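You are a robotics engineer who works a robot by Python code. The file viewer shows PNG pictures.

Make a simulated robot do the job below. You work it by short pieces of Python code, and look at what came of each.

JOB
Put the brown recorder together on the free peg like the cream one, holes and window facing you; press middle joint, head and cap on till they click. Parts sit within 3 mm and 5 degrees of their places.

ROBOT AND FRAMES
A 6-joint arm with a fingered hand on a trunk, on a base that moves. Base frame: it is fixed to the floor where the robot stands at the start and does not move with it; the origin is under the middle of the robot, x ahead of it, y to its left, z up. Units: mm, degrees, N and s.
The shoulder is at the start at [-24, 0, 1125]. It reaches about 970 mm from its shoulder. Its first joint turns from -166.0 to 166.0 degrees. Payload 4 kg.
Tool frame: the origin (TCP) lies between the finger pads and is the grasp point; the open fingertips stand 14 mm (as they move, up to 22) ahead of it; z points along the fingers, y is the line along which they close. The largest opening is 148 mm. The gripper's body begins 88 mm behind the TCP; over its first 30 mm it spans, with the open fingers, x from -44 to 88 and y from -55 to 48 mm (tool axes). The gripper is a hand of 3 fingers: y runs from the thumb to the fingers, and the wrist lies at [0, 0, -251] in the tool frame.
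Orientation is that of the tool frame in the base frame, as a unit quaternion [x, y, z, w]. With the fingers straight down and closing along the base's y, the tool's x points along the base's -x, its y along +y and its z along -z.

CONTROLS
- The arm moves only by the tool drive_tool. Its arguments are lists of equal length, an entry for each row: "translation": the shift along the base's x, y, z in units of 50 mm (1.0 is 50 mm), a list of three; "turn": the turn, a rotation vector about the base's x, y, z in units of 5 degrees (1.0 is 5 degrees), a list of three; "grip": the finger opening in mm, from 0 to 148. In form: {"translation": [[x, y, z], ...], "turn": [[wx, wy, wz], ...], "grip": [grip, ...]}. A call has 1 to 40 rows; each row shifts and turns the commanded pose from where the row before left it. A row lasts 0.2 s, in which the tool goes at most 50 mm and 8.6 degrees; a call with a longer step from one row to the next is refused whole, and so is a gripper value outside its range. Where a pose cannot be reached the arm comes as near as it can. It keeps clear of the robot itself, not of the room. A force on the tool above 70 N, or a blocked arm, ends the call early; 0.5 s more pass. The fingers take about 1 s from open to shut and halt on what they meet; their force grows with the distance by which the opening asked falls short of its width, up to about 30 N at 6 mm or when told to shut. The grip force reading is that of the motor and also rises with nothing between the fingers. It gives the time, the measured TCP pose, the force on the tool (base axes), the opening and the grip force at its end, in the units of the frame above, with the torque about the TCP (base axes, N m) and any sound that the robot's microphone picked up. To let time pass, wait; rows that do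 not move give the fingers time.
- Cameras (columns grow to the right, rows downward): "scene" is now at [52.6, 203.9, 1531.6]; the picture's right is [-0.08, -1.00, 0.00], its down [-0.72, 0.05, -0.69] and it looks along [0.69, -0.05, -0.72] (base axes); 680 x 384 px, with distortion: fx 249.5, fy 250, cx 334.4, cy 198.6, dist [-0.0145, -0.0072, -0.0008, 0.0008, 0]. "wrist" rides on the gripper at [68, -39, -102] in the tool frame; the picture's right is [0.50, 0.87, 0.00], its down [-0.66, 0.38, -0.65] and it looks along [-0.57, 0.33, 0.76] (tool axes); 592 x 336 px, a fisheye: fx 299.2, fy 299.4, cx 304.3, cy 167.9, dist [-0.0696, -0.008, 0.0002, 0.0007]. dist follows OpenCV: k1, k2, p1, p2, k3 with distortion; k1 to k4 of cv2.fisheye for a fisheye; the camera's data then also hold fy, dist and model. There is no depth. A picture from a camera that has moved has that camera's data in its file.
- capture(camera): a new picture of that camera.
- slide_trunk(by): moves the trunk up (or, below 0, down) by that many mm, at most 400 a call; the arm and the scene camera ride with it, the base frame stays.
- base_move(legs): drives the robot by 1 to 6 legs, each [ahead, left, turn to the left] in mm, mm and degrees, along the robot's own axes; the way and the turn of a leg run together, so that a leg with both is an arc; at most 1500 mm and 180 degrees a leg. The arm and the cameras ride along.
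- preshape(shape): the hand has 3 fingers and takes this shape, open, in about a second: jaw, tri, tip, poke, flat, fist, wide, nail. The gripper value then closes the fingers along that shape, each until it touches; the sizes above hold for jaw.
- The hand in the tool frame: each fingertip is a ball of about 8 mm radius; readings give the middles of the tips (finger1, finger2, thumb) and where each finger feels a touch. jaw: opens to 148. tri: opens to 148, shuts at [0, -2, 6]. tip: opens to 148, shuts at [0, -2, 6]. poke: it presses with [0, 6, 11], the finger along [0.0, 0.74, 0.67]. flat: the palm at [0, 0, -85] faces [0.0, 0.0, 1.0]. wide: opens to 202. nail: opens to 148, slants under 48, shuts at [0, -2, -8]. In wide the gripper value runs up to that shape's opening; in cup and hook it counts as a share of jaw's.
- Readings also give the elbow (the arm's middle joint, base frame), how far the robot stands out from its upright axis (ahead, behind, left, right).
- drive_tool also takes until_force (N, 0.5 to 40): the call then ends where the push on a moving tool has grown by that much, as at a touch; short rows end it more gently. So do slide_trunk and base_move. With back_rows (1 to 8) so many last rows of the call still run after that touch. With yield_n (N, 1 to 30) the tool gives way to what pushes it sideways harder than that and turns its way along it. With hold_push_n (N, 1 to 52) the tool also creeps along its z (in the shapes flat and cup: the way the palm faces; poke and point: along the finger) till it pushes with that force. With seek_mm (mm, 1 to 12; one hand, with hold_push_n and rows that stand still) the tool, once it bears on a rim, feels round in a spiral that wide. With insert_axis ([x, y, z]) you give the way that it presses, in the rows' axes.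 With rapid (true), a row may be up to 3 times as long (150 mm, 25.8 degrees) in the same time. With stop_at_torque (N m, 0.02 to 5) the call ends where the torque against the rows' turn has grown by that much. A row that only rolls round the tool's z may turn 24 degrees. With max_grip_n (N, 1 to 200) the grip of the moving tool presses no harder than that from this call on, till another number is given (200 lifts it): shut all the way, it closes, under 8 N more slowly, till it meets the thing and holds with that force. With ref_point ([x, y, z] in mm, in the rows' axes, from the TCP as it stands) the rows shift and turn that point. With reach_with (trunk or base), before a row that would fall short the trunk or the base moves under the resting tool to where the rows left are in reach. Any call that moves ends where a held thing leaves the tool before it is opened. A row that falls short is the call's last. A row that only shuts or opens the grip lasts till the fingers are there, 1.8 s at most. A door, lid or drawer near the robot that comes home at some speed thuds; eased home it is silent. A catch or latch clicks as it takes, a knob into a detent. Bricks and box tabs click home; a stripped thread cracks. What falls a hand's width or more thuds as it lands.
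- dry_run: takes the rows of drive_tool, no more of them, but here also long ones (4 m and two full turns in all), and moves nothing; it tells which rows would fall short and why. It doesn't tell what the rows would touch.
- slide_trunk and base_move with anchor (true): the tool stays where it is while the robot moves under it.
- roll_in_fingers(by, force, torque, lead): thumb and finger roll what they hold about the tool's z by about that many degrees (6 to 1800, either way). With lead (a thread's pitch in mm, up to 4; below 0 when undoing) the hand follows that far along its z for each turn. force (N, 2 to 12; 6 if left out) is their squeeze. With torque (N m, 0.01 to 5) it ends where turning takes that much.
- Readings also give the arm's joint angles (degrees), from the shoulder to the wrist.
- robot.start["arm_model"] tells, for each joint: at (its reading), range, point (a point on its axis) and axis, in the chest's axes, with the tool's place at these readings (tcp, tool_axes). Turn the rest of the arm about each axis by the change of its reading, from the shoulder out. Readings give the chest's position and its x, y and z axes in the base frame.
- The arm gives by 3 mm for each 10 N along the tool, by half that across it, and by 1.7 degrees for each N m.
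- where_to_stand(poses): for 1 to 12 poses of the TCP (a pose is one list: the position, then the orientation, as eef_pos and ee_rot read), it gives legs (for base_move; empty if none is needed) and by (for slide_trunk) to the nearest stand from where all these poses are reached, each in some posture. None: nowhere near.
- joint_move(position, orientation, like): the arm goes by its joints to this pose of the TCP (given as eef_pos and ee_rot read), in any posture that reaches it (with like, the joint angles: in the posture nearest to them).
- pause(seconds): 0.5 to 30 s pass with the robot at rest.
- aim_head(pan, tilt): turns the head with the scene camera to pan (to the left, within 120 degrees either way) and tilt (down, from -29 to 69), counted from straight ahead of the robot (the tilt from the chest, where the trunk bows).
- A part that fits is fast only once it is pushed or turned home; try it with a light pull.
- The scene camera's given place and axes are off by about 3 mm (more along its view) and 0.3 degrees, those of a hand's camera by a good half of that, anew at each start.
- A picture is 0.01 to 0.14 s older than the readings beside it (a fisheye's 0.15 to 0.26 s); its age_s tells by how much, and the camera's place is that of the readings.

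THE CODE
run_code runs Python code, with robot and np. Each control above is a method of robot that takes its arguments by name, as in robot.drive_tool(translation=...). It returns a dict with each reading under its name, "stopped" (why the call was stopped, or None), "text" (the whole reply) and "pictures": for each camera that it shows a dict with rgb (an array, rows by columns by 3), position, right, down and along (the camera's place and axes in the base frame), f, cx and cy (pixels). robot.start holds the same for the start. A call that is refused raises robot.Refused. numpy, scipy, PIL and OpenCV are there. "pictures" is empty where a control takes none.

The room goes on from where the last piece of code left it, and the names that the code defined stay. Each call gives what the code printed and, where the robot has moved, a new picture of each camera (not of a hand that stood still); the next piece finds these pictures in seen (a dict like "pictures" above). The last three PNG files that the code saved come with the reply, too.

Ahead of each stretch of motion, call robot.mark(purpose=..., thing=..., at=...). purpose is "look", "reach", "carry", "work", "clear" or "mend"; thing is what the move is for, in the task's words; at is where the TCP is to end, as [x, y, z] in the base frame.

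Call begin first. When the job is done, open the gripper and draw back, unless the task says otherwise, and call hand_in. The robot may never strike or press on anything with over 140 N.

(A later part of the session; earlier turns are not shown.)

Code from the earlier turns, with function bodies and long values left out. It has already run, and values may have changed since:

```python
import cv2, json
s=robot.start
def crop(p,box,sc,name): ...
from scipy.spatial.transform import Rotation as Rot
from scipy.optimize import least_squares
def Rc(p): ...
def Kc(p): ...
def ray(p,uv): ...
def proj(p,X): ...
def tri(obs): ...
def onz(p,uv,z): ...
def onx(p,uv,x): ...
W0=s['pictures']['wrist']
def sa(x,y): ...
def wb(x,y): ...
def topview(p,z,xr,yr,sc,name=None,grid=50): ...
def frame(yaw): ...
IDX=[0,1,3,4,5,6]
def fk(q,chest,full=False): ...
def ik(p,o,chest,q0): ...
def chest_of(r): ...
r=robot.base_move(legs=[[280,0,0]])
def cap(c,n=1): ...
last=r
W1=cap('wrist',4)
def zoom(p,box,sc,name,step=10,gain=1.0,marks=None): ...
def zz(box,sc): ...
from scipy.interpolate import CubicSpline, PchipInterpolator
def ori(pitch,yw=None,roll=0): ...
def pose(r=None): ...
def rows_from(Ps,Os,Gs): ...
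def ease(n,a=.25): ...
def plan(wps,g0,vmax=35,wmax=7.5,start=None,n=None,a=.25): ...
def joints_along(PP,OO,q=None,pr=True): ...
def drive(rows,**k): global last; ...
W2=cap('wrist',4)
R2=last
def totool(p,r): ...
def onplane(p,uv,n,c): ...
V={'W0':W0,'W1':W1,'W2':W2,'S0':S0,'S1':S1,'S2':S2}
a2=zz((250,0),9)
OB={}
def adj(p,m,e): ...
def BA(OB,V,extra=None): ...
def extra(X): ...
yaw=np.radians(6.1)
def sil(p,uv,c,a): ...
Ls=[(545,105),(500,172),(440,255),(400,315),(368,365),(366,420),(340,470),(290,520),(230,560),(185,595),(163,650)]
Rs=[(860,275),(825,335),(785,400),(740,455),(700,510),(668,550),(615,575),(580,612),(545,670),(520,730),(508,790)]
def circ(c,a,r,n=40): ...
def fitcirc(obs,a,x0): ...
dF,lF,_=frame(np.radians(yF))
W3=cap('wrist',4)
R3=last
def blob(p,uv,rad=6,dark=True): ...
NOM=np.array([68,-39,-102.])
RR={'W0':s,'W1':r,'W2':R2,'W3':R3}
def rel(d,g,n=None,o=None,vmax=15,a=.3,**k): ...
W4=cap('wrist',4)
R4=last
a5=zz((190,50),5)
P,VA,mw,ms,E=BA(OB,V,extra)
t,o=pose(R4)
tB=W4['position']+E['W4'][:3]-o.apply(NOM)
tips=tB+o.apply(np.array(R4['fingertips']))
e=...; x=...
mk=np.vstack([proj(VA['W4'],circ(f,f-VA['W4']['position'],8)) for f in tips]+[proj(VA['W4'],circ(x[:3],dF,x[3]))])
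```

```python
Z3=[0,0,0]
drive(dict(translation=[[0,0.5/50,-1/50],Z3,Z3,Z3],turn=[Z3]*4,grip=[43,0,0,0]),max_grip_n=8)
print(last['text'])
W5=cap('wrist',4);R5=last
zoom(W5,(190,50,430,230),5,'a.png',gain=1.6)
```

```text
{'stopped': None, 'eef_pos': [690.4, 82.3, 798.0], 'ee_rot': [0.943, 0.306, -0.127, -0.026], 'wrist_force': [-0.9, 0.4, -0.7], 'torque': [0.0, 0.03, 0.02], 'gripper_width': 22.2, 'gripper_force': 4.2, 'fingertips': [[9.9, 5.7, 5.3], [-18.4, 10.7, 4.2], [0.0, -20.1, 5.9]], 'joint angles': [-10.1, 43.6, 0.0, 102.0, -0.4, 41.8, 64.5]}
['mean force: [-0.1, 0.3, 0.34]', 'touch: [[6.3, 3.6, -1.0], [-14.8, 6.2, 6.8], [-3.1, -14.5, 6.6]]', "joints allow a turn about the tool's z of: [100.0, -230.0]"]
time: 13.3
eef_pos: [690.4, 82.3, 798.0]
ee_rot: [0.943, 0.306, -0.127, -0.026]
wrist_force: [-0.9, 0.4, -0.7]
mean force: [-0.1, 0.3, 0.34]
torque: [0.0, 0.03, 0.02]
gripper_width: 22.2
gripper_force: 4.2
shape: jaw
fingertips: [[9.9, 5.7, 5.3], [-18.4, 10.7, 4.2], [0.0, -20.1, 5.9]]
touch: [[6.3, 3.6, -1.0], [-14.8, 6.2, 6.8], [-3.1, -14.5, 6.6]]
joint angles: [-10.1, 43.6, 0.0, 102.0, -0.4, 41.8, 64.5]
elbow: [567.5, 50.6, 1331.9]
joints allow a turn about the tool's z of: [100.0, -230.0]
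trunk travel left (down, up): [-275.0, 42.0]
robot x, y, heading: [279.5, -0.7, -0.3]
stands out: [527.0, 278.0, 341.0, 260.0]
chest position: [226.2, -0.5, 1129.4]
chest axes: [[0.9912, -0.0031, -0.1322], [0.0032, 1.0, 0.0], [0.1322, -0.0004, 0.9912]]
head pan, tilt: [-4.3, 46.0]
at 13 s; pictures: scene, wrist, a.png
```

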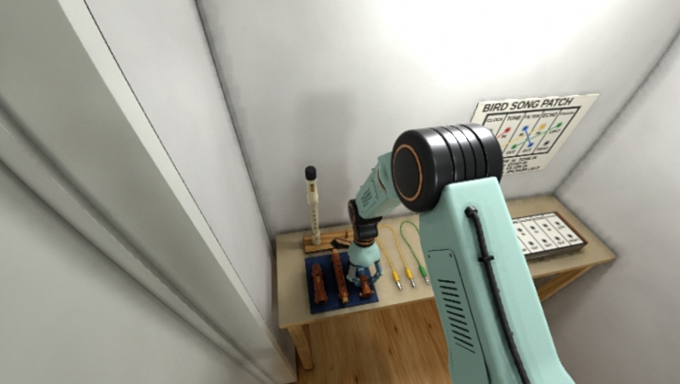

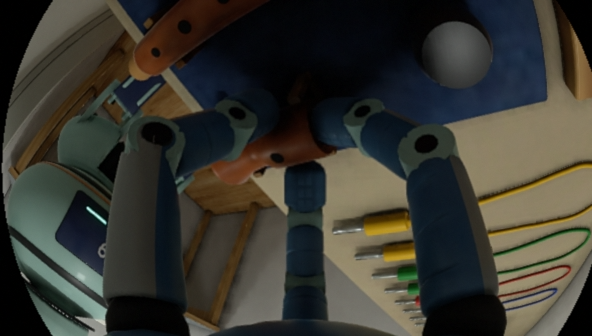

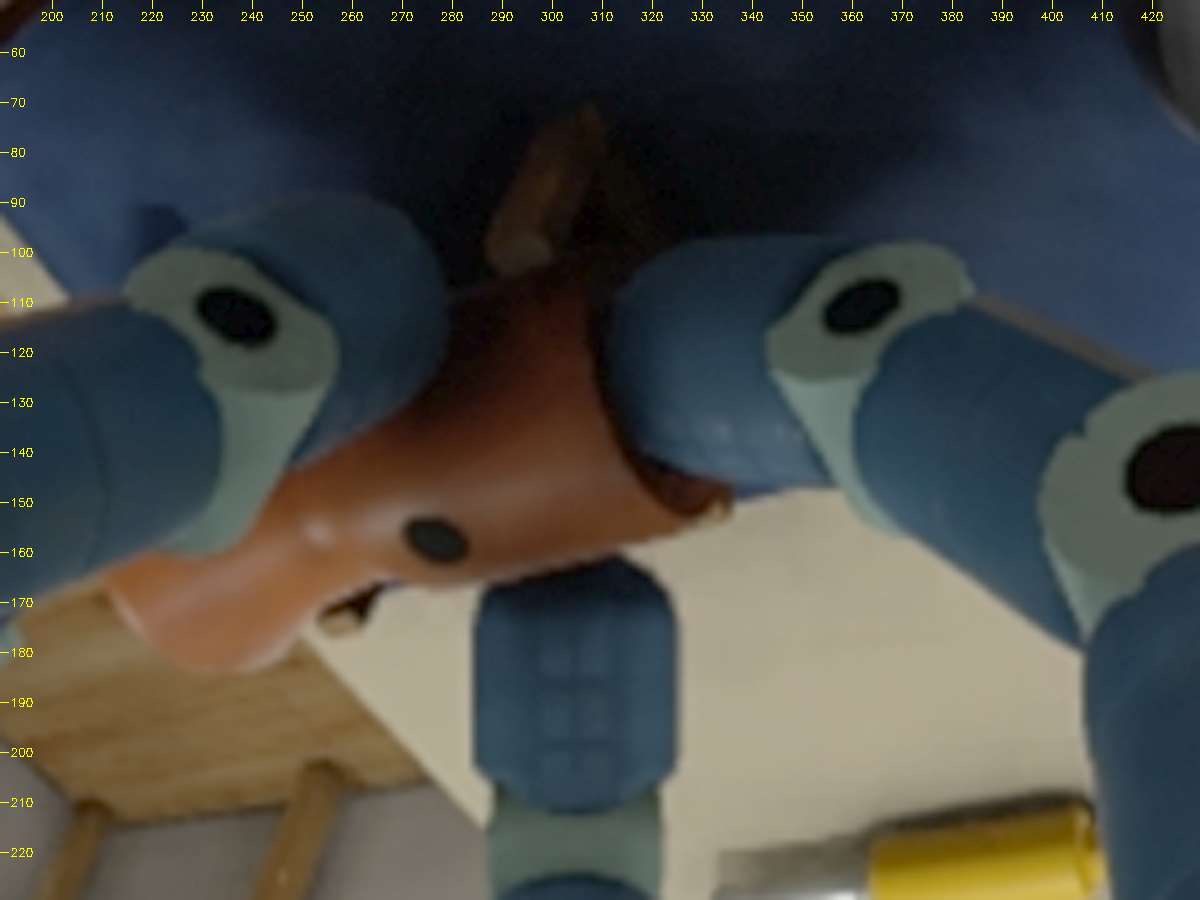

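```python
robot.mark(purpose="carry",thing="foot joint of the brown recorder",at=[855,114,826])
rel([0,0,30],0,n=4)
W6=cap('wrist',4);R6=last
zoom(W6,(190,50,430,230),5,'a.png',gain=1.6)
```

```text
{'stopped': None, 'eef_pos': [689.3, 82.9, 827.6], 'ee_rot': [0.943, 0.306, -0.126, -0.028], 'wrist_force': [0.3, -0.8, -0.6], 'torque': [-0.03, -0.04, 0.0], 'gripper_width': 20.1, 'gripper_force': 5.7, 'fingertips': [[6.2, 3.6, 3.8], [-17.2, 10.9, 5.1], [0.7, -19.0, 5.7]], 'joint angles': [-10.3, 39.8, 0.0, 103.0, -0.3, 44.5, 64.6]}
['touch: [[7.5, 5.0, 3.3], [-14.0, 6.9, 7.2], [-2.0, -14.2, 7.0]]', "joints allow a turn about the tool's z of: [100.0, -230.0]"]
at 14 s; pictures: scene, wrist, a.png
```

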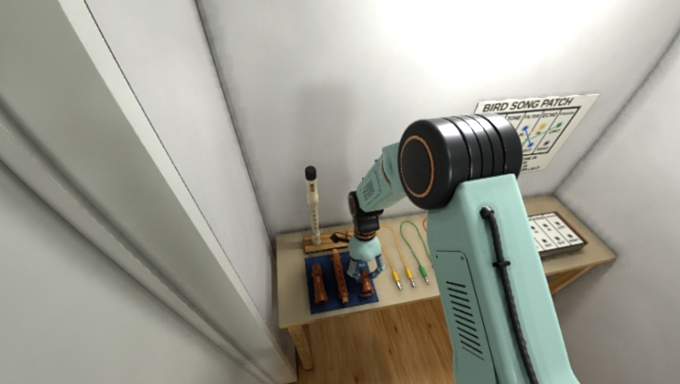

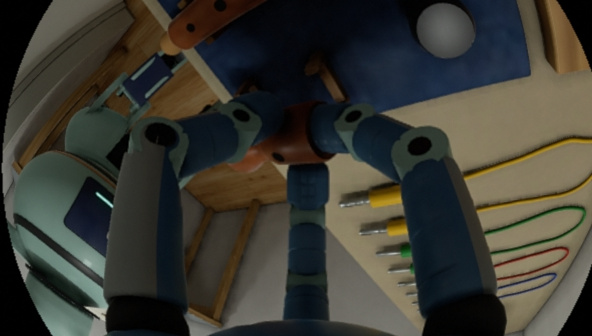

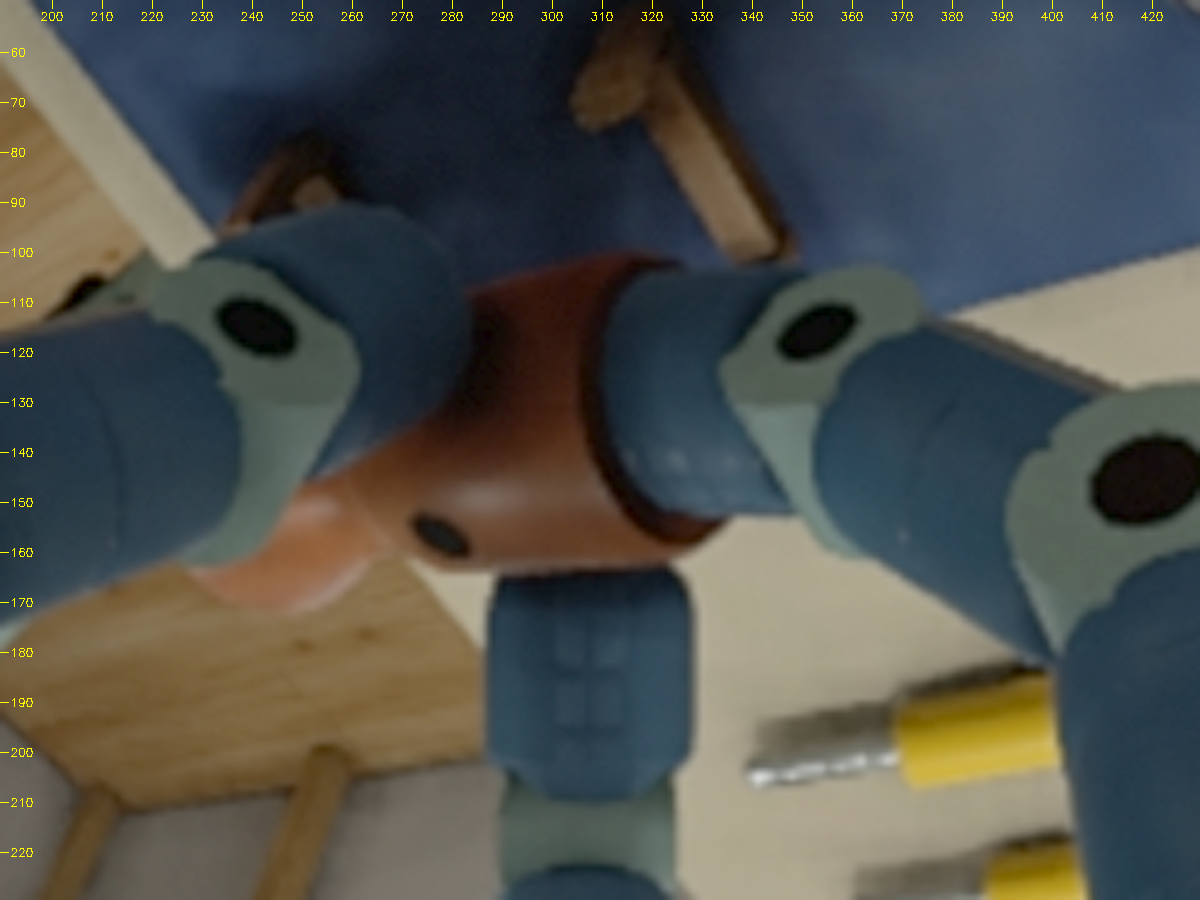

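```python
RR.update({'W5':R5,'W6':R6})
Ts=[totool(p,rr) for p,rr in((W0,s),(W1,r),(W2,R2),(W3,R3),(W4,R4),(W5,R5),(W6,R6))]
Rm=Rot.concatenate([Rot.from_matrix(Rc(T)) for T in Ts]).mean().as_matrix();print(Rm,[T['position'].round(1) for T in Ts])
TN=dict(Ts[0]);TN['position']=NOM.copy();TN['right'],TN['down'],TN['along']=Rm
TC=adj(TN,mw,np.zeros(6));print(TC['position'])
def sdf2(prof,S,Rr):
    # signed distance in (s,rho) to the outline of a solid of revolution
    poly=np.vstack([[prof[0][0],-50],prof,[prof[-1][0],-50]]);Pp=np.c_[S,Rr];best=np.full(len(S),1e9)
    for a,b in zip(poly[:-1],poly[1:]):
        e=b-a;t=np.clip((Pp-a)@e/(e@e),0,1);best=np.minimum(best,np.linalg.norm(Pp-a-np.outer(t,e),axis=1))
    ins=(S>=prof[0][0])&(S<=prof[-1][0])&(Rr<np.interp(S,prof[:,0],prof[:,1]))
    return np.where(ins,-best,best)
def silres(p,uvs,c,a,prof):
    D=np.atleast_2d(ray(p,uvs));out=[]
    for d in D:
        t0=np.linalg.lstsq(np.c_[a,-d],p['position']-c,rcond=None)[0][1]
        X=p['position']+np.outer(t0+np.arange(-30,30,.05),d)-c;S=X@a;Rr=np.linalg.norm(X-np.outer(S,a),axis=1)
        out.append(sdf2(prof,S,Rr).min())
    return np.array(out)
def circres(p,uvs,c,a,rad):
    U=proj(p,circ(c,a,rad,720));dist=np.linalg.norm(c-p['position'])
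    return np.array([np.linalg.norm(U-uv,axis=1).min() for uv in uvs])*dist/p['f']
def snap(p,uv,nrm,w=2.5):
    # sub-pixel colour edge along a normal
    n=np.array(nrm,float);n/=np.linalg.norm(n);t=np.arange(-w-1,w+1.01,.1);tg=np.array([-n[1],n[0]]);im=p['rgb'].astype(np.float32);v=0
    for k in(-1,0,1):
        Q=(np.array(uv)+k*tg+np.outer(t,n)).astype(np.float32);v=v+cv2.remap(im,Q[None,:,0],Q[None,:,1],cv2.INTER_CUBIC)[0]
    g=np.linalg.norm(v[10:]-v[:-10],axis=1);tt=t[5:-5];i=g.argmax();m=(g>.7*g[i])&(abs(tt-tt[i])<1.2)
    return np.array(uv)+n*(tt[m]*g[m]).sum()/g[m].sum()
def outline(p,c,a,prof,step=1.5):
    pts=[];S=np.arange(prof[0][0],prof[-1][0],step)
    for s_ in S:
        rr=np.interp(s_,prof[:,0],prof[:,1]);cc=c+a*s_;w=p['position']-cc;u=w-(w@a)*a;D=np.linalg.norm(u);u/=D;v=np.cross(a,u)
        sl=(np.interp(s_+.3,prof[:,0],prof[:,1])-np.interp(s_-.3,prof[:,0],prof[:,1]))/.6;k=(rr+sl*(w@a))/D
        if abs(k)<1: pts+=[cc+rr*(k*u+sg*np.sqrt(1-k*k)*v) for sg in(1,-1)]
    return proj(p,np.vstack([pts,circ(c+a*prof[0][0],a,prof[0][1]),circ(c+a*prof[-1][0],a,prof[-1][1])]))
profF=np.array([(0,12.6),(3,12.8),(9,13.2),(18,13.5),(28.7,13.4),(33.2,11.3),(38,10.9),(44,11.7),(50,13.5),(55,15.3),(59,16.0)])
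# refine the foot's model on the close views W2, W4
o4=[(600,240),(520,268),(450,292),(400,310),(365,350),(320,378),(260,410),(132,545),(165,600),(215,648),(265,657),(320,625),(370,582),(415,563),(470,572),(560,553),(640,532),(710,510)]
rim4=[(660,228),(700,250),(742,310),(767,400),(758,470),(728,500),(690,470),(650,410),(626,320),(630,255)]
o2=Ls+Rs+[(200,745),(270,805),(350,843),(430,852),(490,830)];rim2=[(590,80),(650,82),(720,113),(790,168),(850,235),(835,278),(770,268),(690,228),(620,175),(565,110)]
def mF(x):
    a=-(Rot.from_euler('zy',x[3:5],degrees=True).apply([1,0,0]));pr=profF.copy();pr[:,1]+=x[5]+x[7]*(pr[:,0]-30)/30;pr[-4:,0]+=x[6];return x[:3],a,pr
def f(x):
    c,a,pr=mF(x)
    return np.r_[silres(VA['W4'],[a5(*u) for u in o4],c,a,pr),silres(VA['W2'],[a2(*u) for u in o2],c,a,pr),circres(VA['W4'],[a5(*u) for u in rim4],c,a,pr[0,1]),circres(VA['W2'],[a2(*u) for u in rim2],c,a,pr[0,1]),x[4]*.3]
rs=least_squares(f,[699.6,82.3,790,5.8,0.01,0.01,0.01,0.01],x_scale=1,diff_step=None,loss='soft_l1',f_scale=.3);print(rs.x,np.abs(rs.fun).mean())
cF0,aF0,profF2=mF(rs.x);h=P['foot hole']-cF0;print('hole s',h@aF0,'lat',h@lF,'up',h[2]);print(profF2.T)
zoom(W4,(190,50,430,230),5,'a.png',gain=1.6,marks=outline(VA['W4'],cF0,aF0,profF2))
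```

```text
[[ 0.499  0.867  0.001]
 [-0.655  0.378 -0.655]
 [-0.568  0.326  0.756]] [array([  67. ,  -37.3, -102. ]), array([  67.7,  -36. , -102.1]), array([  70.1,  -39.5, -102.4]), array([  68.1,  -40.1, -103.7]), array([  69.2,  -40. , -103.5]), array([  66.7,  -39.1, -102.2]), array([  67.5,  -39.2, -102.3])]
[  64.761  -37.602 -103.542]
[699.29   81.867 789.001   6.156   0.025  -0.038  -0.409  -0.166] 0.3130706545157409
hole s 19.51495696338839 lat -0.431095318001231 up 14.46574064979643
[[ 0.     3.     9.    18.    28.7   33.2   38.    43.591 49.591 54.591 58.591]
 [12.728 12.911 13.278 13.528 13.369 11.244 10.818 11.585 13.351 15.124 15.801]]
at 14 s; pictures: a.png
```

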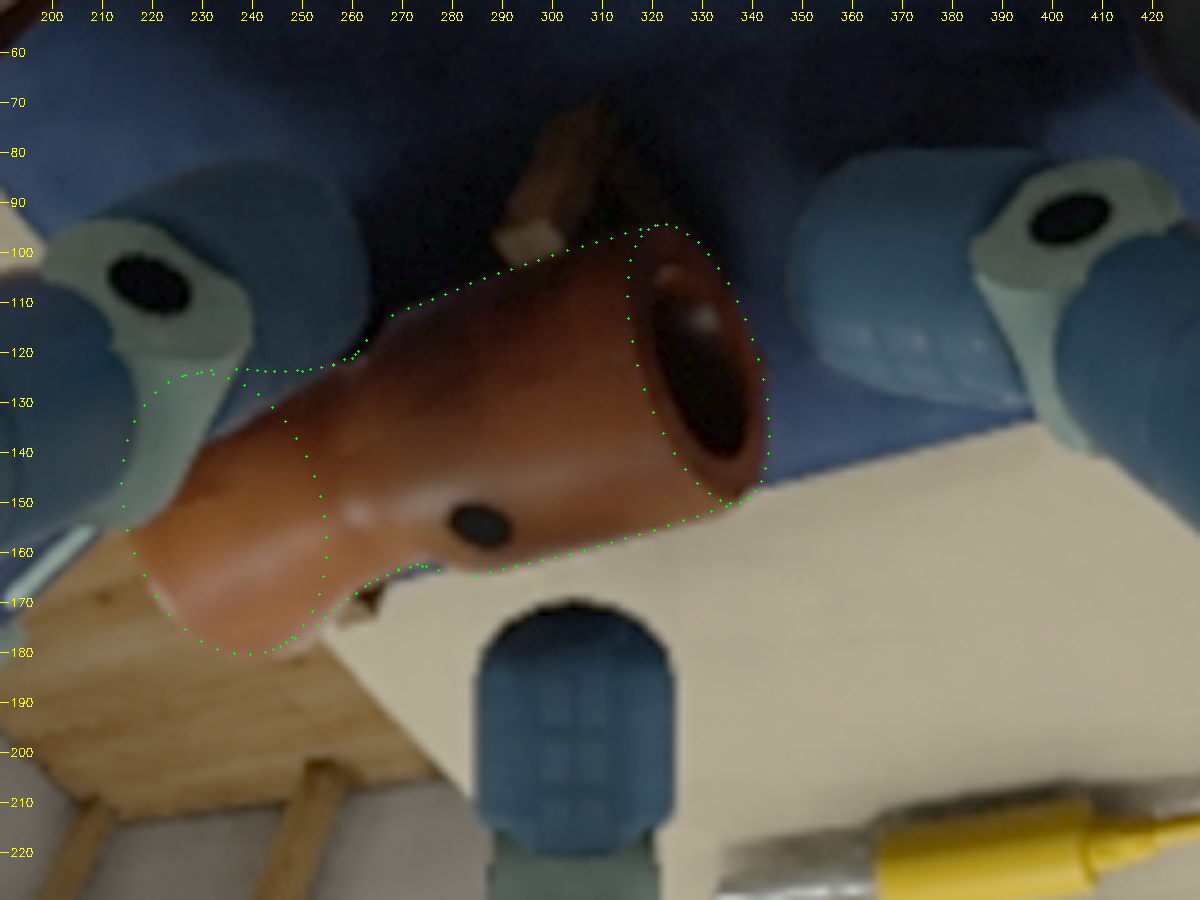

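```python
def partR(x,R0): return Rot.from_rotvec(np.radians(x[3:6]))*R0
# part frame: z along the axis toward the top, x toward the holes; c = centre of the top end
def fitpart(cams,prof,holes,c0,R0,prior=None,w=1):
    def f(x):
        R=partR(x,R0).as_matrix();c=x[:3];a=-R[:,2];res=[]
        for p,o,cs,hs in cams:
            if len(o): res.append(silres(p,o,c,a,prof))
            for (s_,rad),uv in cs: res.append(circres(p,uv,c+a*s_,a,rad))
            for i,uv in hs:
                X=c+a*holes[i][0]+R[:,0]*holes[i][1];res.append((proj(p,X)-uv)*np.linalg.norm(X-p['position'])/p['f']*2)
        if prior: res.append(prior(c,R))
        return np.concatenate(res)
    rs=least_squares(f,np.r_[c0,.01,.01,.01],loss='soft_l1',f_scale=.4,diff_step=None,jac=lambda x:np.array([(f(x+d)-f(x-d))/.1 for d in np.eye(6)*.05]).T)
    sd=np.sqrt(np.diag(np.linalg.inv(rs.jac.T@rs.jac+1e-9*np.eye(6))))*.25
    print('res',np.abs(rs.fun).mean().round(2),'max',np.abs(rs.fun).max().round(2),'sd',sd.round(2))
    return rs.x[:3],partR(rs.x,R0)
def cam(TC,W): q=dict(TC);q['rgb']=W['rgb'];return q
o6=[(475,293),(520,277),(570,262),(620,254),(660,260),(715,527),(680,554),(620,565),(540,571),(460,570),(420,560),(385,550),(350,580),(310,606),(270,613),(225,598),(195,572)]
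rim6=[(620,268),(595,305),(581,370),(585,430),(605,490),(640,532),(670,545)]
up=np.array([.866,.5,0]);fw=np.array([0,0,1.]);t_=np.radians(28)
zz_=up*np.cos(t_)-fw*np.sin(t_);xx_=-fw*np.cos(t_)-up*np.sin(t_);R0=Rot.from_matrix(np.c_[xx_,np.cross(zz_,xx_),zz_])
holesF=[(19.5,14.4)]
cI,RI=fitpart([(cam(TC,W6),[a5(*u) for u in o6],[((0,12.7),[a5(*u) for u in rim6])],[(0,a5(441,536))])],profF2,holesF,np.array([10,6,3.]),R0)
def desc(c,R):
    M=R.as_matrix();lat=np.cross(fw,up)
    print('top: up %.1f lat %.1f z %.1f | tilt %.1f side %.1f hole-yaw %.1f'%(c@up,c@lat,c[2],np.degrees(np.arctan2(-M[2,2],M[:,2]@up)),np.degrees(np.arcsin(M[:,2]@lat)),np.degrees(np.arcsin(M[:,0]@lat))))
desc(cI,RI)
for f_ in R6['fingertips']:
    w=RI.inv().apply(np.array(f_)-cI);print('tip in part',w.round(1),np.hypot(*w[:2]).round(1))
zoom(W6,(190,50,430,230),5,'a.png',gain=1.6,marks=outline(TC,cI,-RI.as_matrix()[:,2],profF2))
```

```text
res 0.28 max 0.87 sd [0.58 0.26 0.9  0.68 0.4  0.39]
top: up 9.6 lat 0.4 z 2.4 | tilt 28.5 side -2.3 hole-yaw -2.1
tip in part [-0.  -0.5 -2.8] 0.5
tip in part [  6.2  17.1 -18.8] 18.2
tip in part [  6.6 -17.7 -17.1] 18.9
at 14 s; pictures: a.png
```

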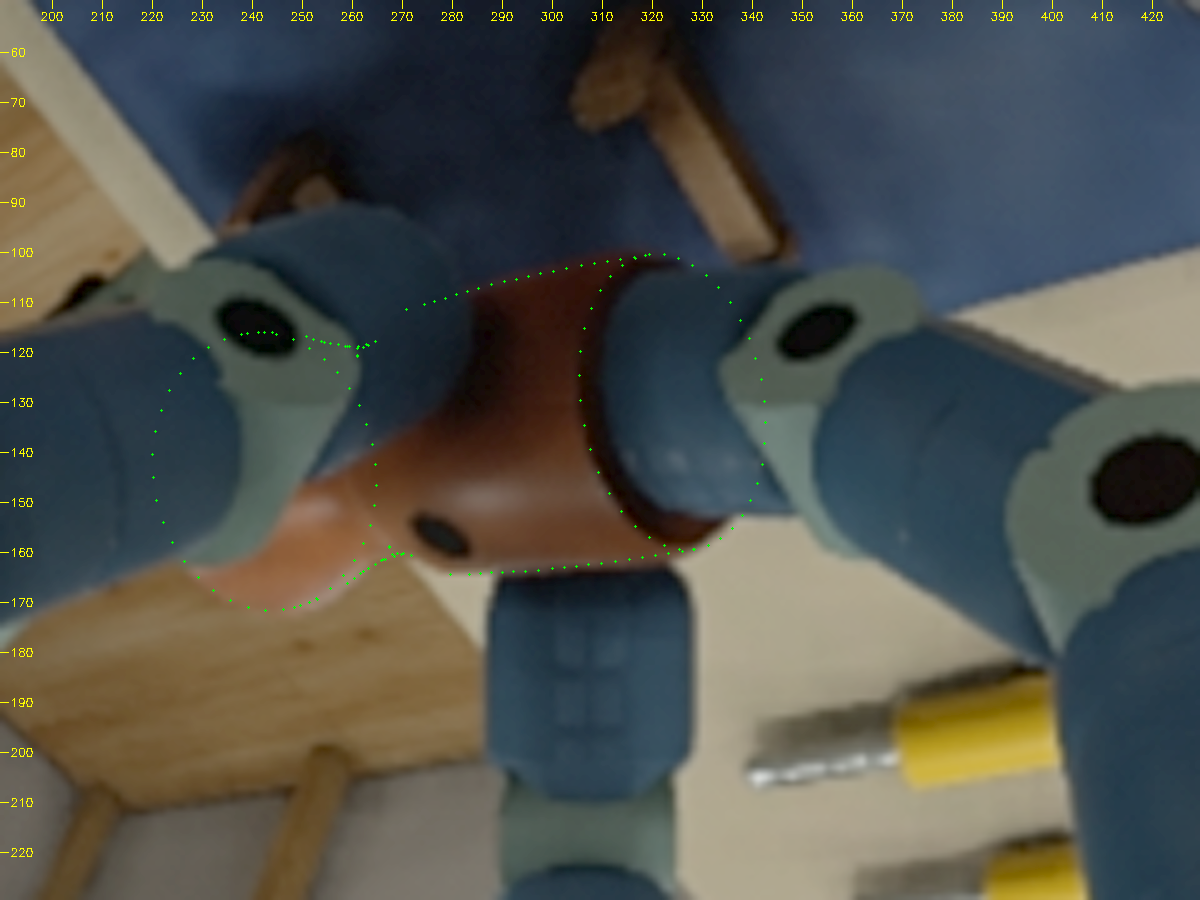

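```python
peg=np.array([860.7,114.4,777.7])
def partworld(yw=None):
    d,l,u=frame(yaw if yw is None else np.radians(yw));return Rot.from_matrix(np.c_[-d,-l,u])
def toolfor(cW,RW,cI,RI):
    o=RW*RI.inv();return cW-o.apply(cI),o
def jplan(wq,n,g,a=.2):
    # joint-space waypoints -> poses, shifted so that they start at the reading
    ch=chest_of(last);wq=np.array(wq);d=np.abs(np.diff(wq,axis=0)).max(1);u=np.r_[0,np.cumsum(d)];t=np.clip(ease(n,a)*u[-1],0,u[-1])
    Q=PchipInterpolator(u,wq)(t) if len(wq)>2 else wq[0]+np.outer(t/u[-1],wq[1]-wq[0])
    R=[fk(q,ch) for q in Q];return np.array([x[0] for x in R]),[x[1] for x in R],np.interp(t,[0,u[-1]],g if isinstance(g,tuple) else (g,g)),Q
pT,oT=toolfor(peg+[0,0,58.6+52],partworld(),cI,RI);print(pT,oT.as_quat())
ch=chest_of(last);qa,_=ik(*pose(),ch,last['joint angles']);qb,e=ik(pT,oT,ch,[-12,50,0,110,5,-60,60]);print(qa,qb,e)
qm=(qa+qb)/2;qm[4]=0
PP,OO,GG,Q=jplan([qa,qb],14,0)
for p_,o_,q_ in zip(PP,OO,Q): print(p_.round(0),(p_+o_.apply(cI-58.6*RI.as_matrix()[:,2])).round(0),q_[IDX].round(0))
rows=rows_from(PP,OO,GG);print(np.linalg.norm(rows['turn'],axis=1).max()*5,np.linalg.norm(rows['translation'],axis=1).max()*50)
print(robot.dry_run(**rows)['text'])
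```

```text
[853.927 114.131 881.01 ] [0.816 0.271 0.505 0.08 ]
[-10.331  39.858   0.    102.988  -0.188  44.48   64.432] [-11.463  42.162   0.    123.538   2.769 -54.688  60.575] 2.3085733680357044e-13
[689.  83. 828.] [642.  75. 809.] [-10.  40. 103.  -0.  44.  64.]
[694.  84. 824.] [647.  77. 804.] [-10.  40. 103.  -0.  42.  64.]
[705.  87. 816.] [660.  80. 792.] [-10.  40. 105.   0.  37.  64.]
[723.  92. 805.] [681.  86. 777.] [-11.  40. 106.   0.  29.  64.]
[742.  97. 799.] [703.  91. 765.] [-11.  40. 108.   1.  20.  63.]
[760. 101. 795.] [725.  96. 758.] [-11.  41. 110.   1.  12.  63.]
[778. 105. 795.] [747. 100. 754.] [-11.  41. 112.   1.   3.  63.]
[794. 108. 799.] [768. 104. 755.] [-11.  41. 113.   1.  -5.  63.]
[810. 111. 806.] [789. 108. 759.] [-11.  41. 115.   2. -14.  62.]
[823. 113. 816.] [808. 110. 767.] [-11.  41. 117.   2. -22.  62.]
[835. 114. 829.] [825. 113. 779.] [-11.  42. 119.   2. -31.  62.]
[844. 115. 845.] [840. 114. 794.] [-11.  42. 120.   2. -39.  61.]
[850. 115. 863.] [852. 114. 811.] [-11.  42. 122.   3. -47.  61.]
[853. 114. 876.] [858. 114. 824.] [-11.  42. 123.   3. -52.  61.]
[854. 114. 881.] [861. 114. 830.] [-11.  42. 124.   3. -55.  61.]
6.530951292090567 21.35349972755739
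every row is in reach
fingertips at the last pose, as now bent (base frame): [[861.0, 113.0, 886.0], [856.0, 95.0, 871.0], [852.0, 129.0, 871.0]]
at 14 s; pictures: scene, wrist
```

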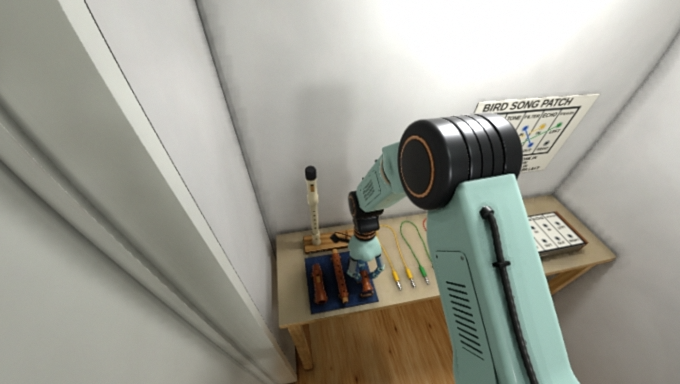

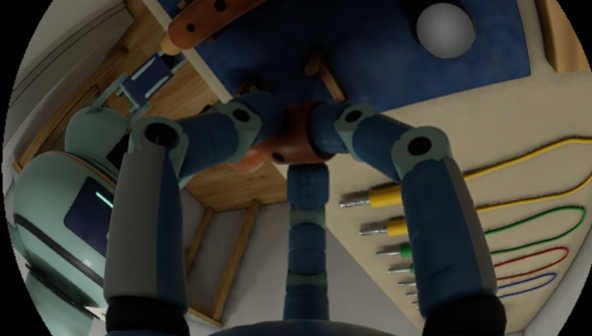

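```python
def splan(vias,oT,g,n,guess,a=.2,wfrac=None):
    # TCP along a spline; wrist joints blend from now to their end values (passes the straight wrist smoothly)
    ch=chest_of(last);p0,o0=pose();qa,_=ik(p0,o0,ch,last['joint angles']);qb,e=ik(np.array(vias[-1],float),oT,ch,guess);assert e<.5,e
    Ps=np.vstack([p0,vias]);u=np.r_[0,np.cumsum(np.linalg.norm(np.diff(Ps,axis=0),axis=1))];u/=u[-1];t=np.clip(ease(n,a),0,1)
    PP=PchipInterpolator(u,Ps)(t);OO=[];Q=[];q=qa.copy()
    w=t if wfrac is None else PchipInterpolator(u,wfrac)(t)
    for p_,t_ in zip(PP,w):
        q=q.copy();q[4:]=qa[4:]+t_*(qb[4:]-qa[4:])
        def f(x):
            qq=q.copy();qq[[0,1,3]]=x;return fk(qq,ch)[0]-p_
        q[[0,1,3]]=least_squares(f,q[[0,1,3]]).x;Q.append(q);OO.append(fk(q,ch)[1])
    return PP,OO,np.interp(t,[0,1],g if isinstance(g,tuple) else (g,g)),np.array(Q)
def check(rows): print(len(rows['grip']),'rows; max turn',(np.linalg.norm(rows['turn'],axis=1).max()*5).round(1),'max step',(np.linalg.norm(rows['translation'],axis=1).max()*50).round(1));t=robot.dry_run(**rows)['text'];print(t);return t.startswith('every row')
PP,OO,GG,Q=splan([[730,90,868],[795,103,892],pT],oT,0,14,qb)
for p_,o_,q_ in zip(PP,OO,Q): print(p_.round(0),(p_+o_.apply(cI-58.6*RI.as_matrix()[:,2])).round(0),q_[IDX].round(0))
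rows=rows_from(PP,OO,GG)
if check(rows):
    drive(rows);W7=cap('wrist',4);S7=cap('scene',4);R7=last
    zoom(W7,(130,30,400,230),4,'a.png',gain=1.4);zoom(S7,(295,190,405,320),7,'b.png')
```

```text
[689.  83. 828.] [642.  75. 809.] [-10.  40. 103.  -0.  44.  64.]
[692.  83. 831.] [645.  76. 811.] [-10.  39. 104.  -0.  42.  64.]
[698.  84. 839.] [653.  77. 815.] [-10.  36. 108.   0.  37.  64.]
[709.  86. 851.] [667.  80. 822.] [-10.  32. 112.   0.  29.  64.]
[721.  88. 862.] [683.  83. 827.] [-10.  29. 116.   1.  20.  63.]
[734.  91. 870.] [700.  86. 831.] [-10.  28. 120.   1.  12.  63.]
[748.  93. 878.] [719.  89. 835.] [-10.  27. 122.   1.   3.  63.]
[763.  96. 885.] [739.  93. 839.] [-11.  26. 125.   1.  -5.  63.]
[778. 100. 890.] [760.  97. 841.] [-11.  27. 126.   2. -14.  62.]
[794. 103. 892.] [781. 101. 842.] [-11.  29. 127.   2. -22.  62.]
[809. 106. 892.] [801. 105. 840.] [-11.  31. 127.   2. -31.  62.]
[825. 109. 890.] [822. 108. 838.] [-11.  34. 126.   2. -39.  61.]
[840. 112. 886.] [842. 111. 834.] [-11.  38. 125.   3. -47.  61.]
[850. 113. 883.] [855. 114. 831.] [-11.  41. 124.   3. -52.  61.]
[854. 114. 881.] [861. 114. 830.] [-11.  42. 124.   3. -55.  61.]
14 rows; max turn 7.3 max step 16.9
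every row is in reach
fingertips at the last pose, as now bent (base frame): [[861.0, 113.0, 886.0], [856.0, 95.0, 870.0], [852.0, 129.0, 871.0]]
{'stopped': None, 'eef_pos': [854.1, 113.1, 882.9], 'ee_rot': [0.817, 0.269, 0.503, 0.08], 'wrist_force': [0.1, 0.5, -0.3], 'torque': [-0.01, 0.04, -0.01], 'gripper_width': 19.2, 'gripper_force': 5.1, 'fingertips': [[7.7, 3.4, 4.5], [-11.6, 5.1, 2.8], [-0.5, -14.4, 3.4]], 'joint angles': [-11.4, 41.8, 0.0, 123.7, 2.9, -54.2, 60.6]}
['touch: [[5.8, 4.5, 1.6], [-6.8, 5.1, 7.4], [1.4, -7.1, 6.1]]', "joints allow a turn about the tool's z of: [110.0, -230.0]"]
at 18 s; pictures: scene, wrist, a.png, b.png
```

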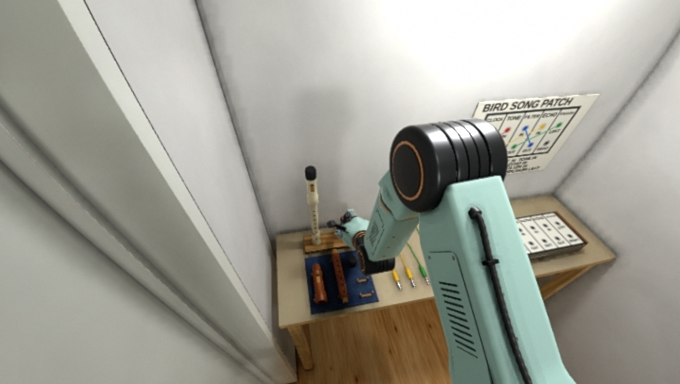

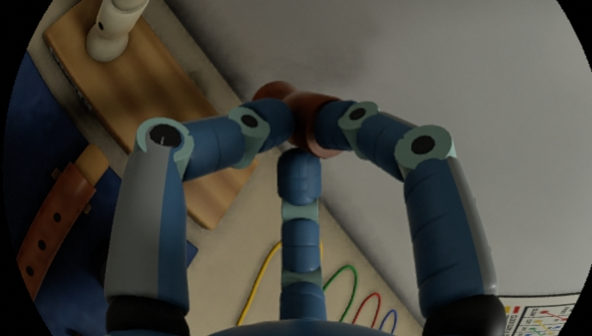

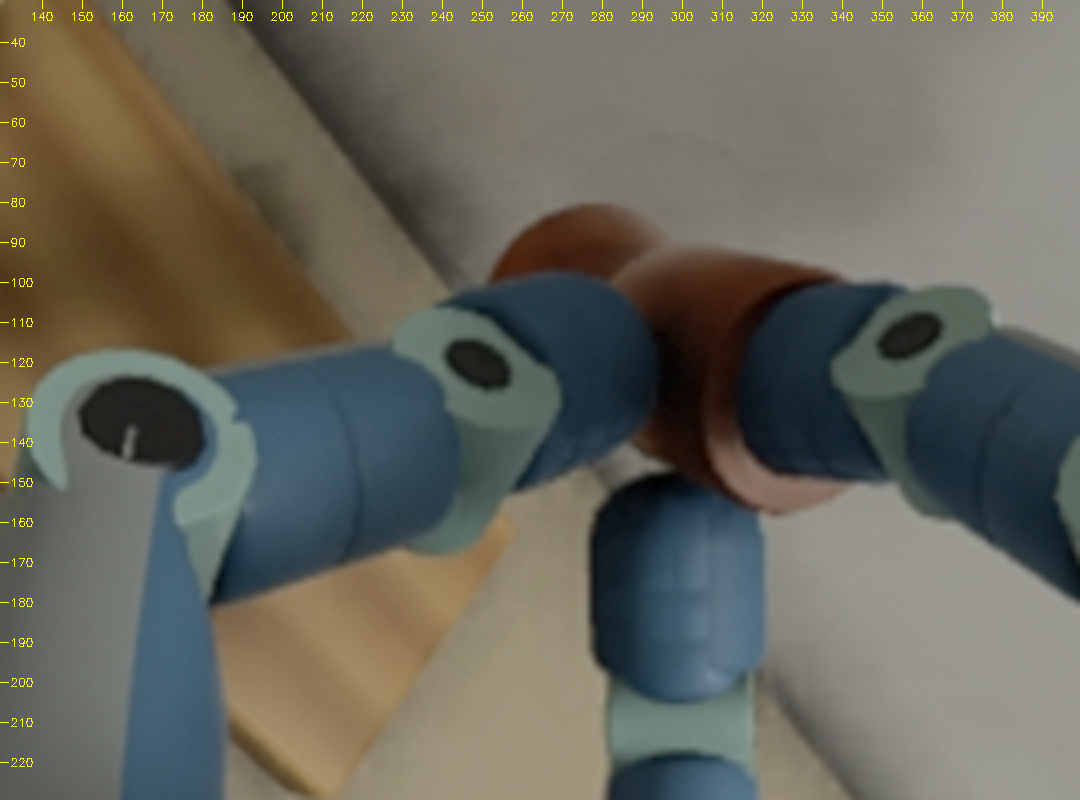

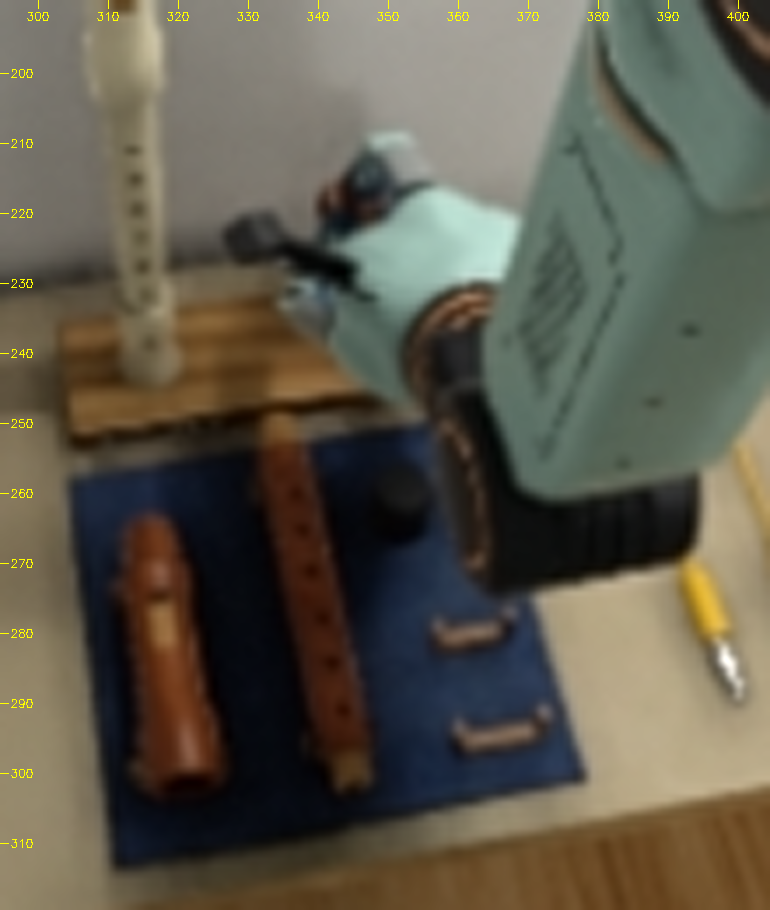

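```python
a7=zz((230,60),9)
zoom(W7,(230,60,360,175),9,'a.png',gain=1.7)
W7b=cap('wrist',4);print(np.abs(W7b['rgb'].astype(float)-W7['rgb'])[60:175,230:360].mean())
a8=zz((130,30),4)
o7=[a8(*u) for u in[(492,272),(515,237),(555,211),(600,203),(640,220),(662,242),(690,246),(740,251),(800,265),(835,274),(615,275),(650,252),(637,445),(670,472),(705,488),(745,508),(785,514),(825,503)]]
rim7=[a8(*u) for u in[(800,282),(760,305),(725,345),(706,400),(712,460),(745,503)]]
t_=np.radians(55);zz_=up*np.cos(t_)-fw*np.sin(t_);xx_=-fw*np.cos(t_)-up*np.sin(t_);R0=Rot.from_matrix(np.c_[xx_,np.cross(zz_,xx_),zz_])
cI,RI=fitpart([(cam(TC,W7),o7,[((0,12.7),rim7)],[])],profF2,holesF,np.array([10,6,3.]),R0,prior=lambda c,R:np.array([R[:,0]@np.cross(fw,up)*10]))
desc(cI,RI)
for f_ in R7['fingertips']:
    w=RI.inv().apply(np.array(f_)-cI);print('tip in part',w.round(1),np.hypot(*w[:2]).round(1))
zoom(W7,(230,60,360,175),9,'b.png',gain=1.7,marks=outline(TC,cI,-RI.as_matrix()[:,2],profF2))
```

```text
2.1690078037904126
res 0.66 max 6.25 sd [0.53 0.29 0.88 0.7  0.56 1.11]
top: up 12.4 lat 0.7 z 0.9 | tilt 53.3 side 2.6 hole-yaw 0.1
tip in part [ 1.  -1.4 -5.4] 1.7
tip in part [ 14.8  10.1 -13. ] 17.9
tip in part [ 14.5 -12.3 -14.5] 19.0
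at 18 s; pictures: a.png, b.png
```

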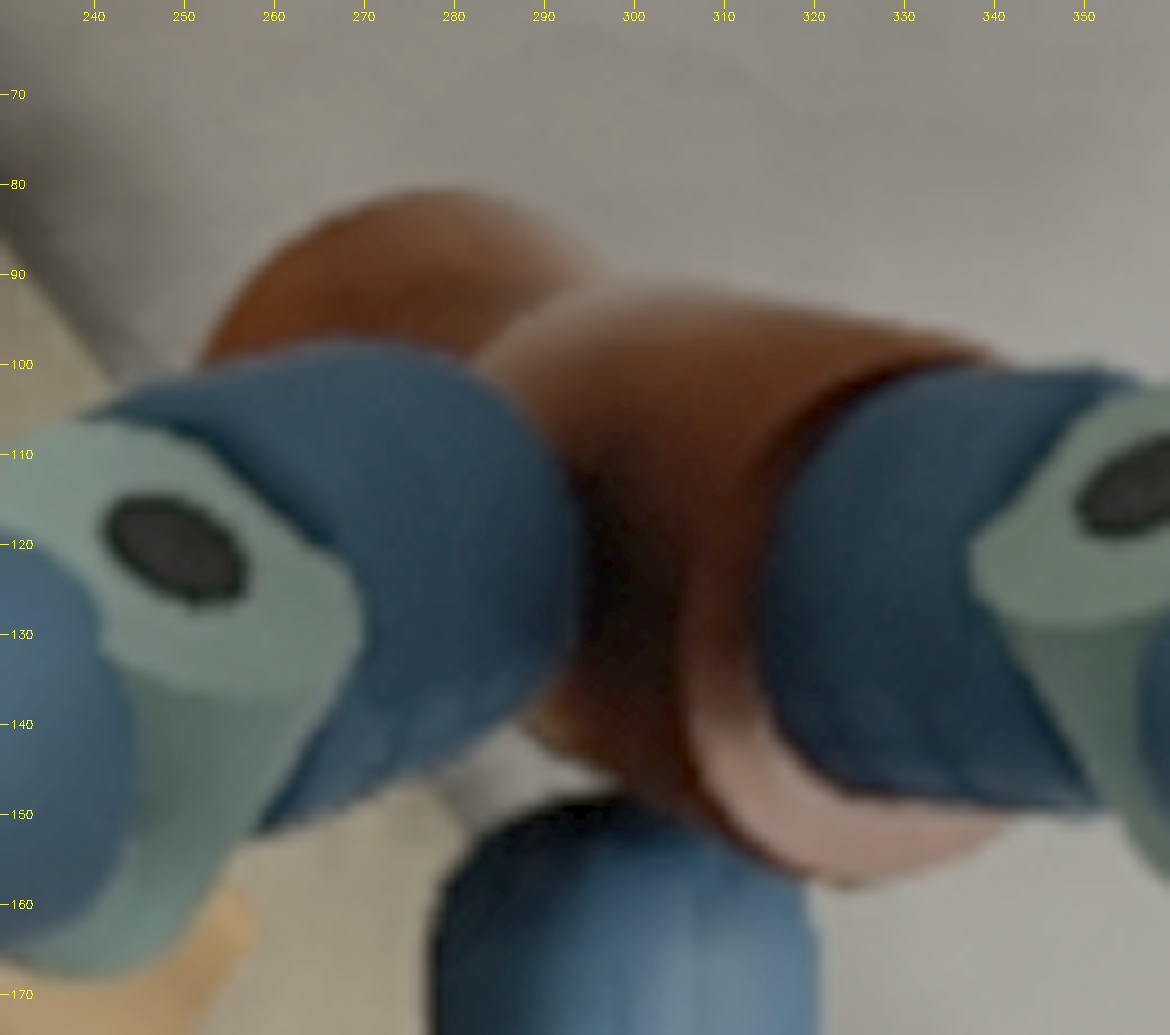

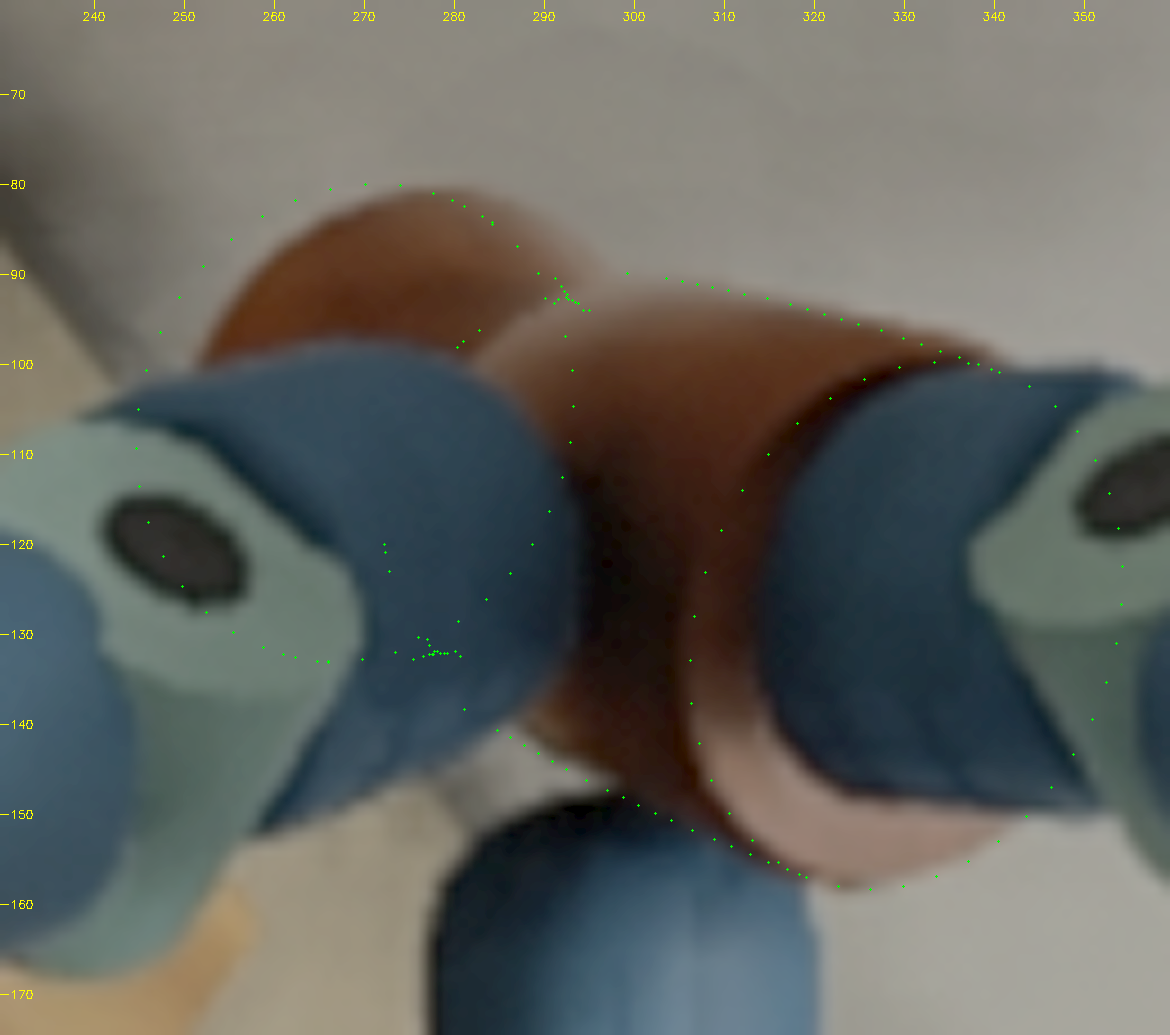

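```python
o7=[a7(*u) for u in[(197,358),(222,305),(270,250),(340,207),(425,187),(500,197),(560,228),(600,265),(690,281),(780,291),(870,309),(960,333),(1005,358),(515,718),(560,748),(615,775),(720,835),(790,876),(850,889),(920,876),(990,840)]]
rim7=[a7(*u) for u in[(920,355),(850,378),(780,435),(725,515),(690,610),(686,700),(708,790),(770,865)]]
cI,RI=fitpart([(cam(TC,W7),o7,[((0,12.7),rim7)],[])],profF2,holesF,cI,RI,prior=lambda c,R:np.array([R[:,0]@np.cross(fw,up)*10]))
desc(cI,RI)
for f_ in R7['fingertips']:
    w=RI.inv().apply(np.array(f_)-cI);print('tip in part',w.round(1),np.hypot(*w[:2]).round(1))
zoom(W7,(230,60,360,175),9,'b.png',gain=1.7,marks=outline(TC,cI,-RI.as_matrix()[:,2],profF2))
t,o=pose();print('top',t+o.apply(cI),'bottom',t+o.apply(cI-58.6*RI.as_matrix()[:,2]),'axis',(o*RI).as_matrix()[:,2])
V['W7']=W7;RR['W7']=R7
q=adj(W7,mw,np.zeros(6))
zoom(W7,(30,0,280,240),4,'a.png',gain=1.5,marks=proj(q,[P[k] for k in P if k.startswith(('stand','peg','c foot','m h','mat B'))]))
```

```text
res 0.43 max 2.1 sd [0.32 0.23 0.54 0.73 0.56 1.2 ]
top: up 12.8 lat -0.3 z -0.3 | tilt 54.5 side 3.0 hole-yaw 0.7
tip in part [ 0.8 -0.3 -6.5] 0.8
tip in part [ 14.8  11.1 -13.8] 18.5
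tip in part [ 14.3 -11.3 -15.5] 18.2
top [859.92  113.726 894.284] bottom [884.412 122.415 841.762] axis [-0.418 -0.148  0.896]
at 18 s; pictures: b.png, a.png
```

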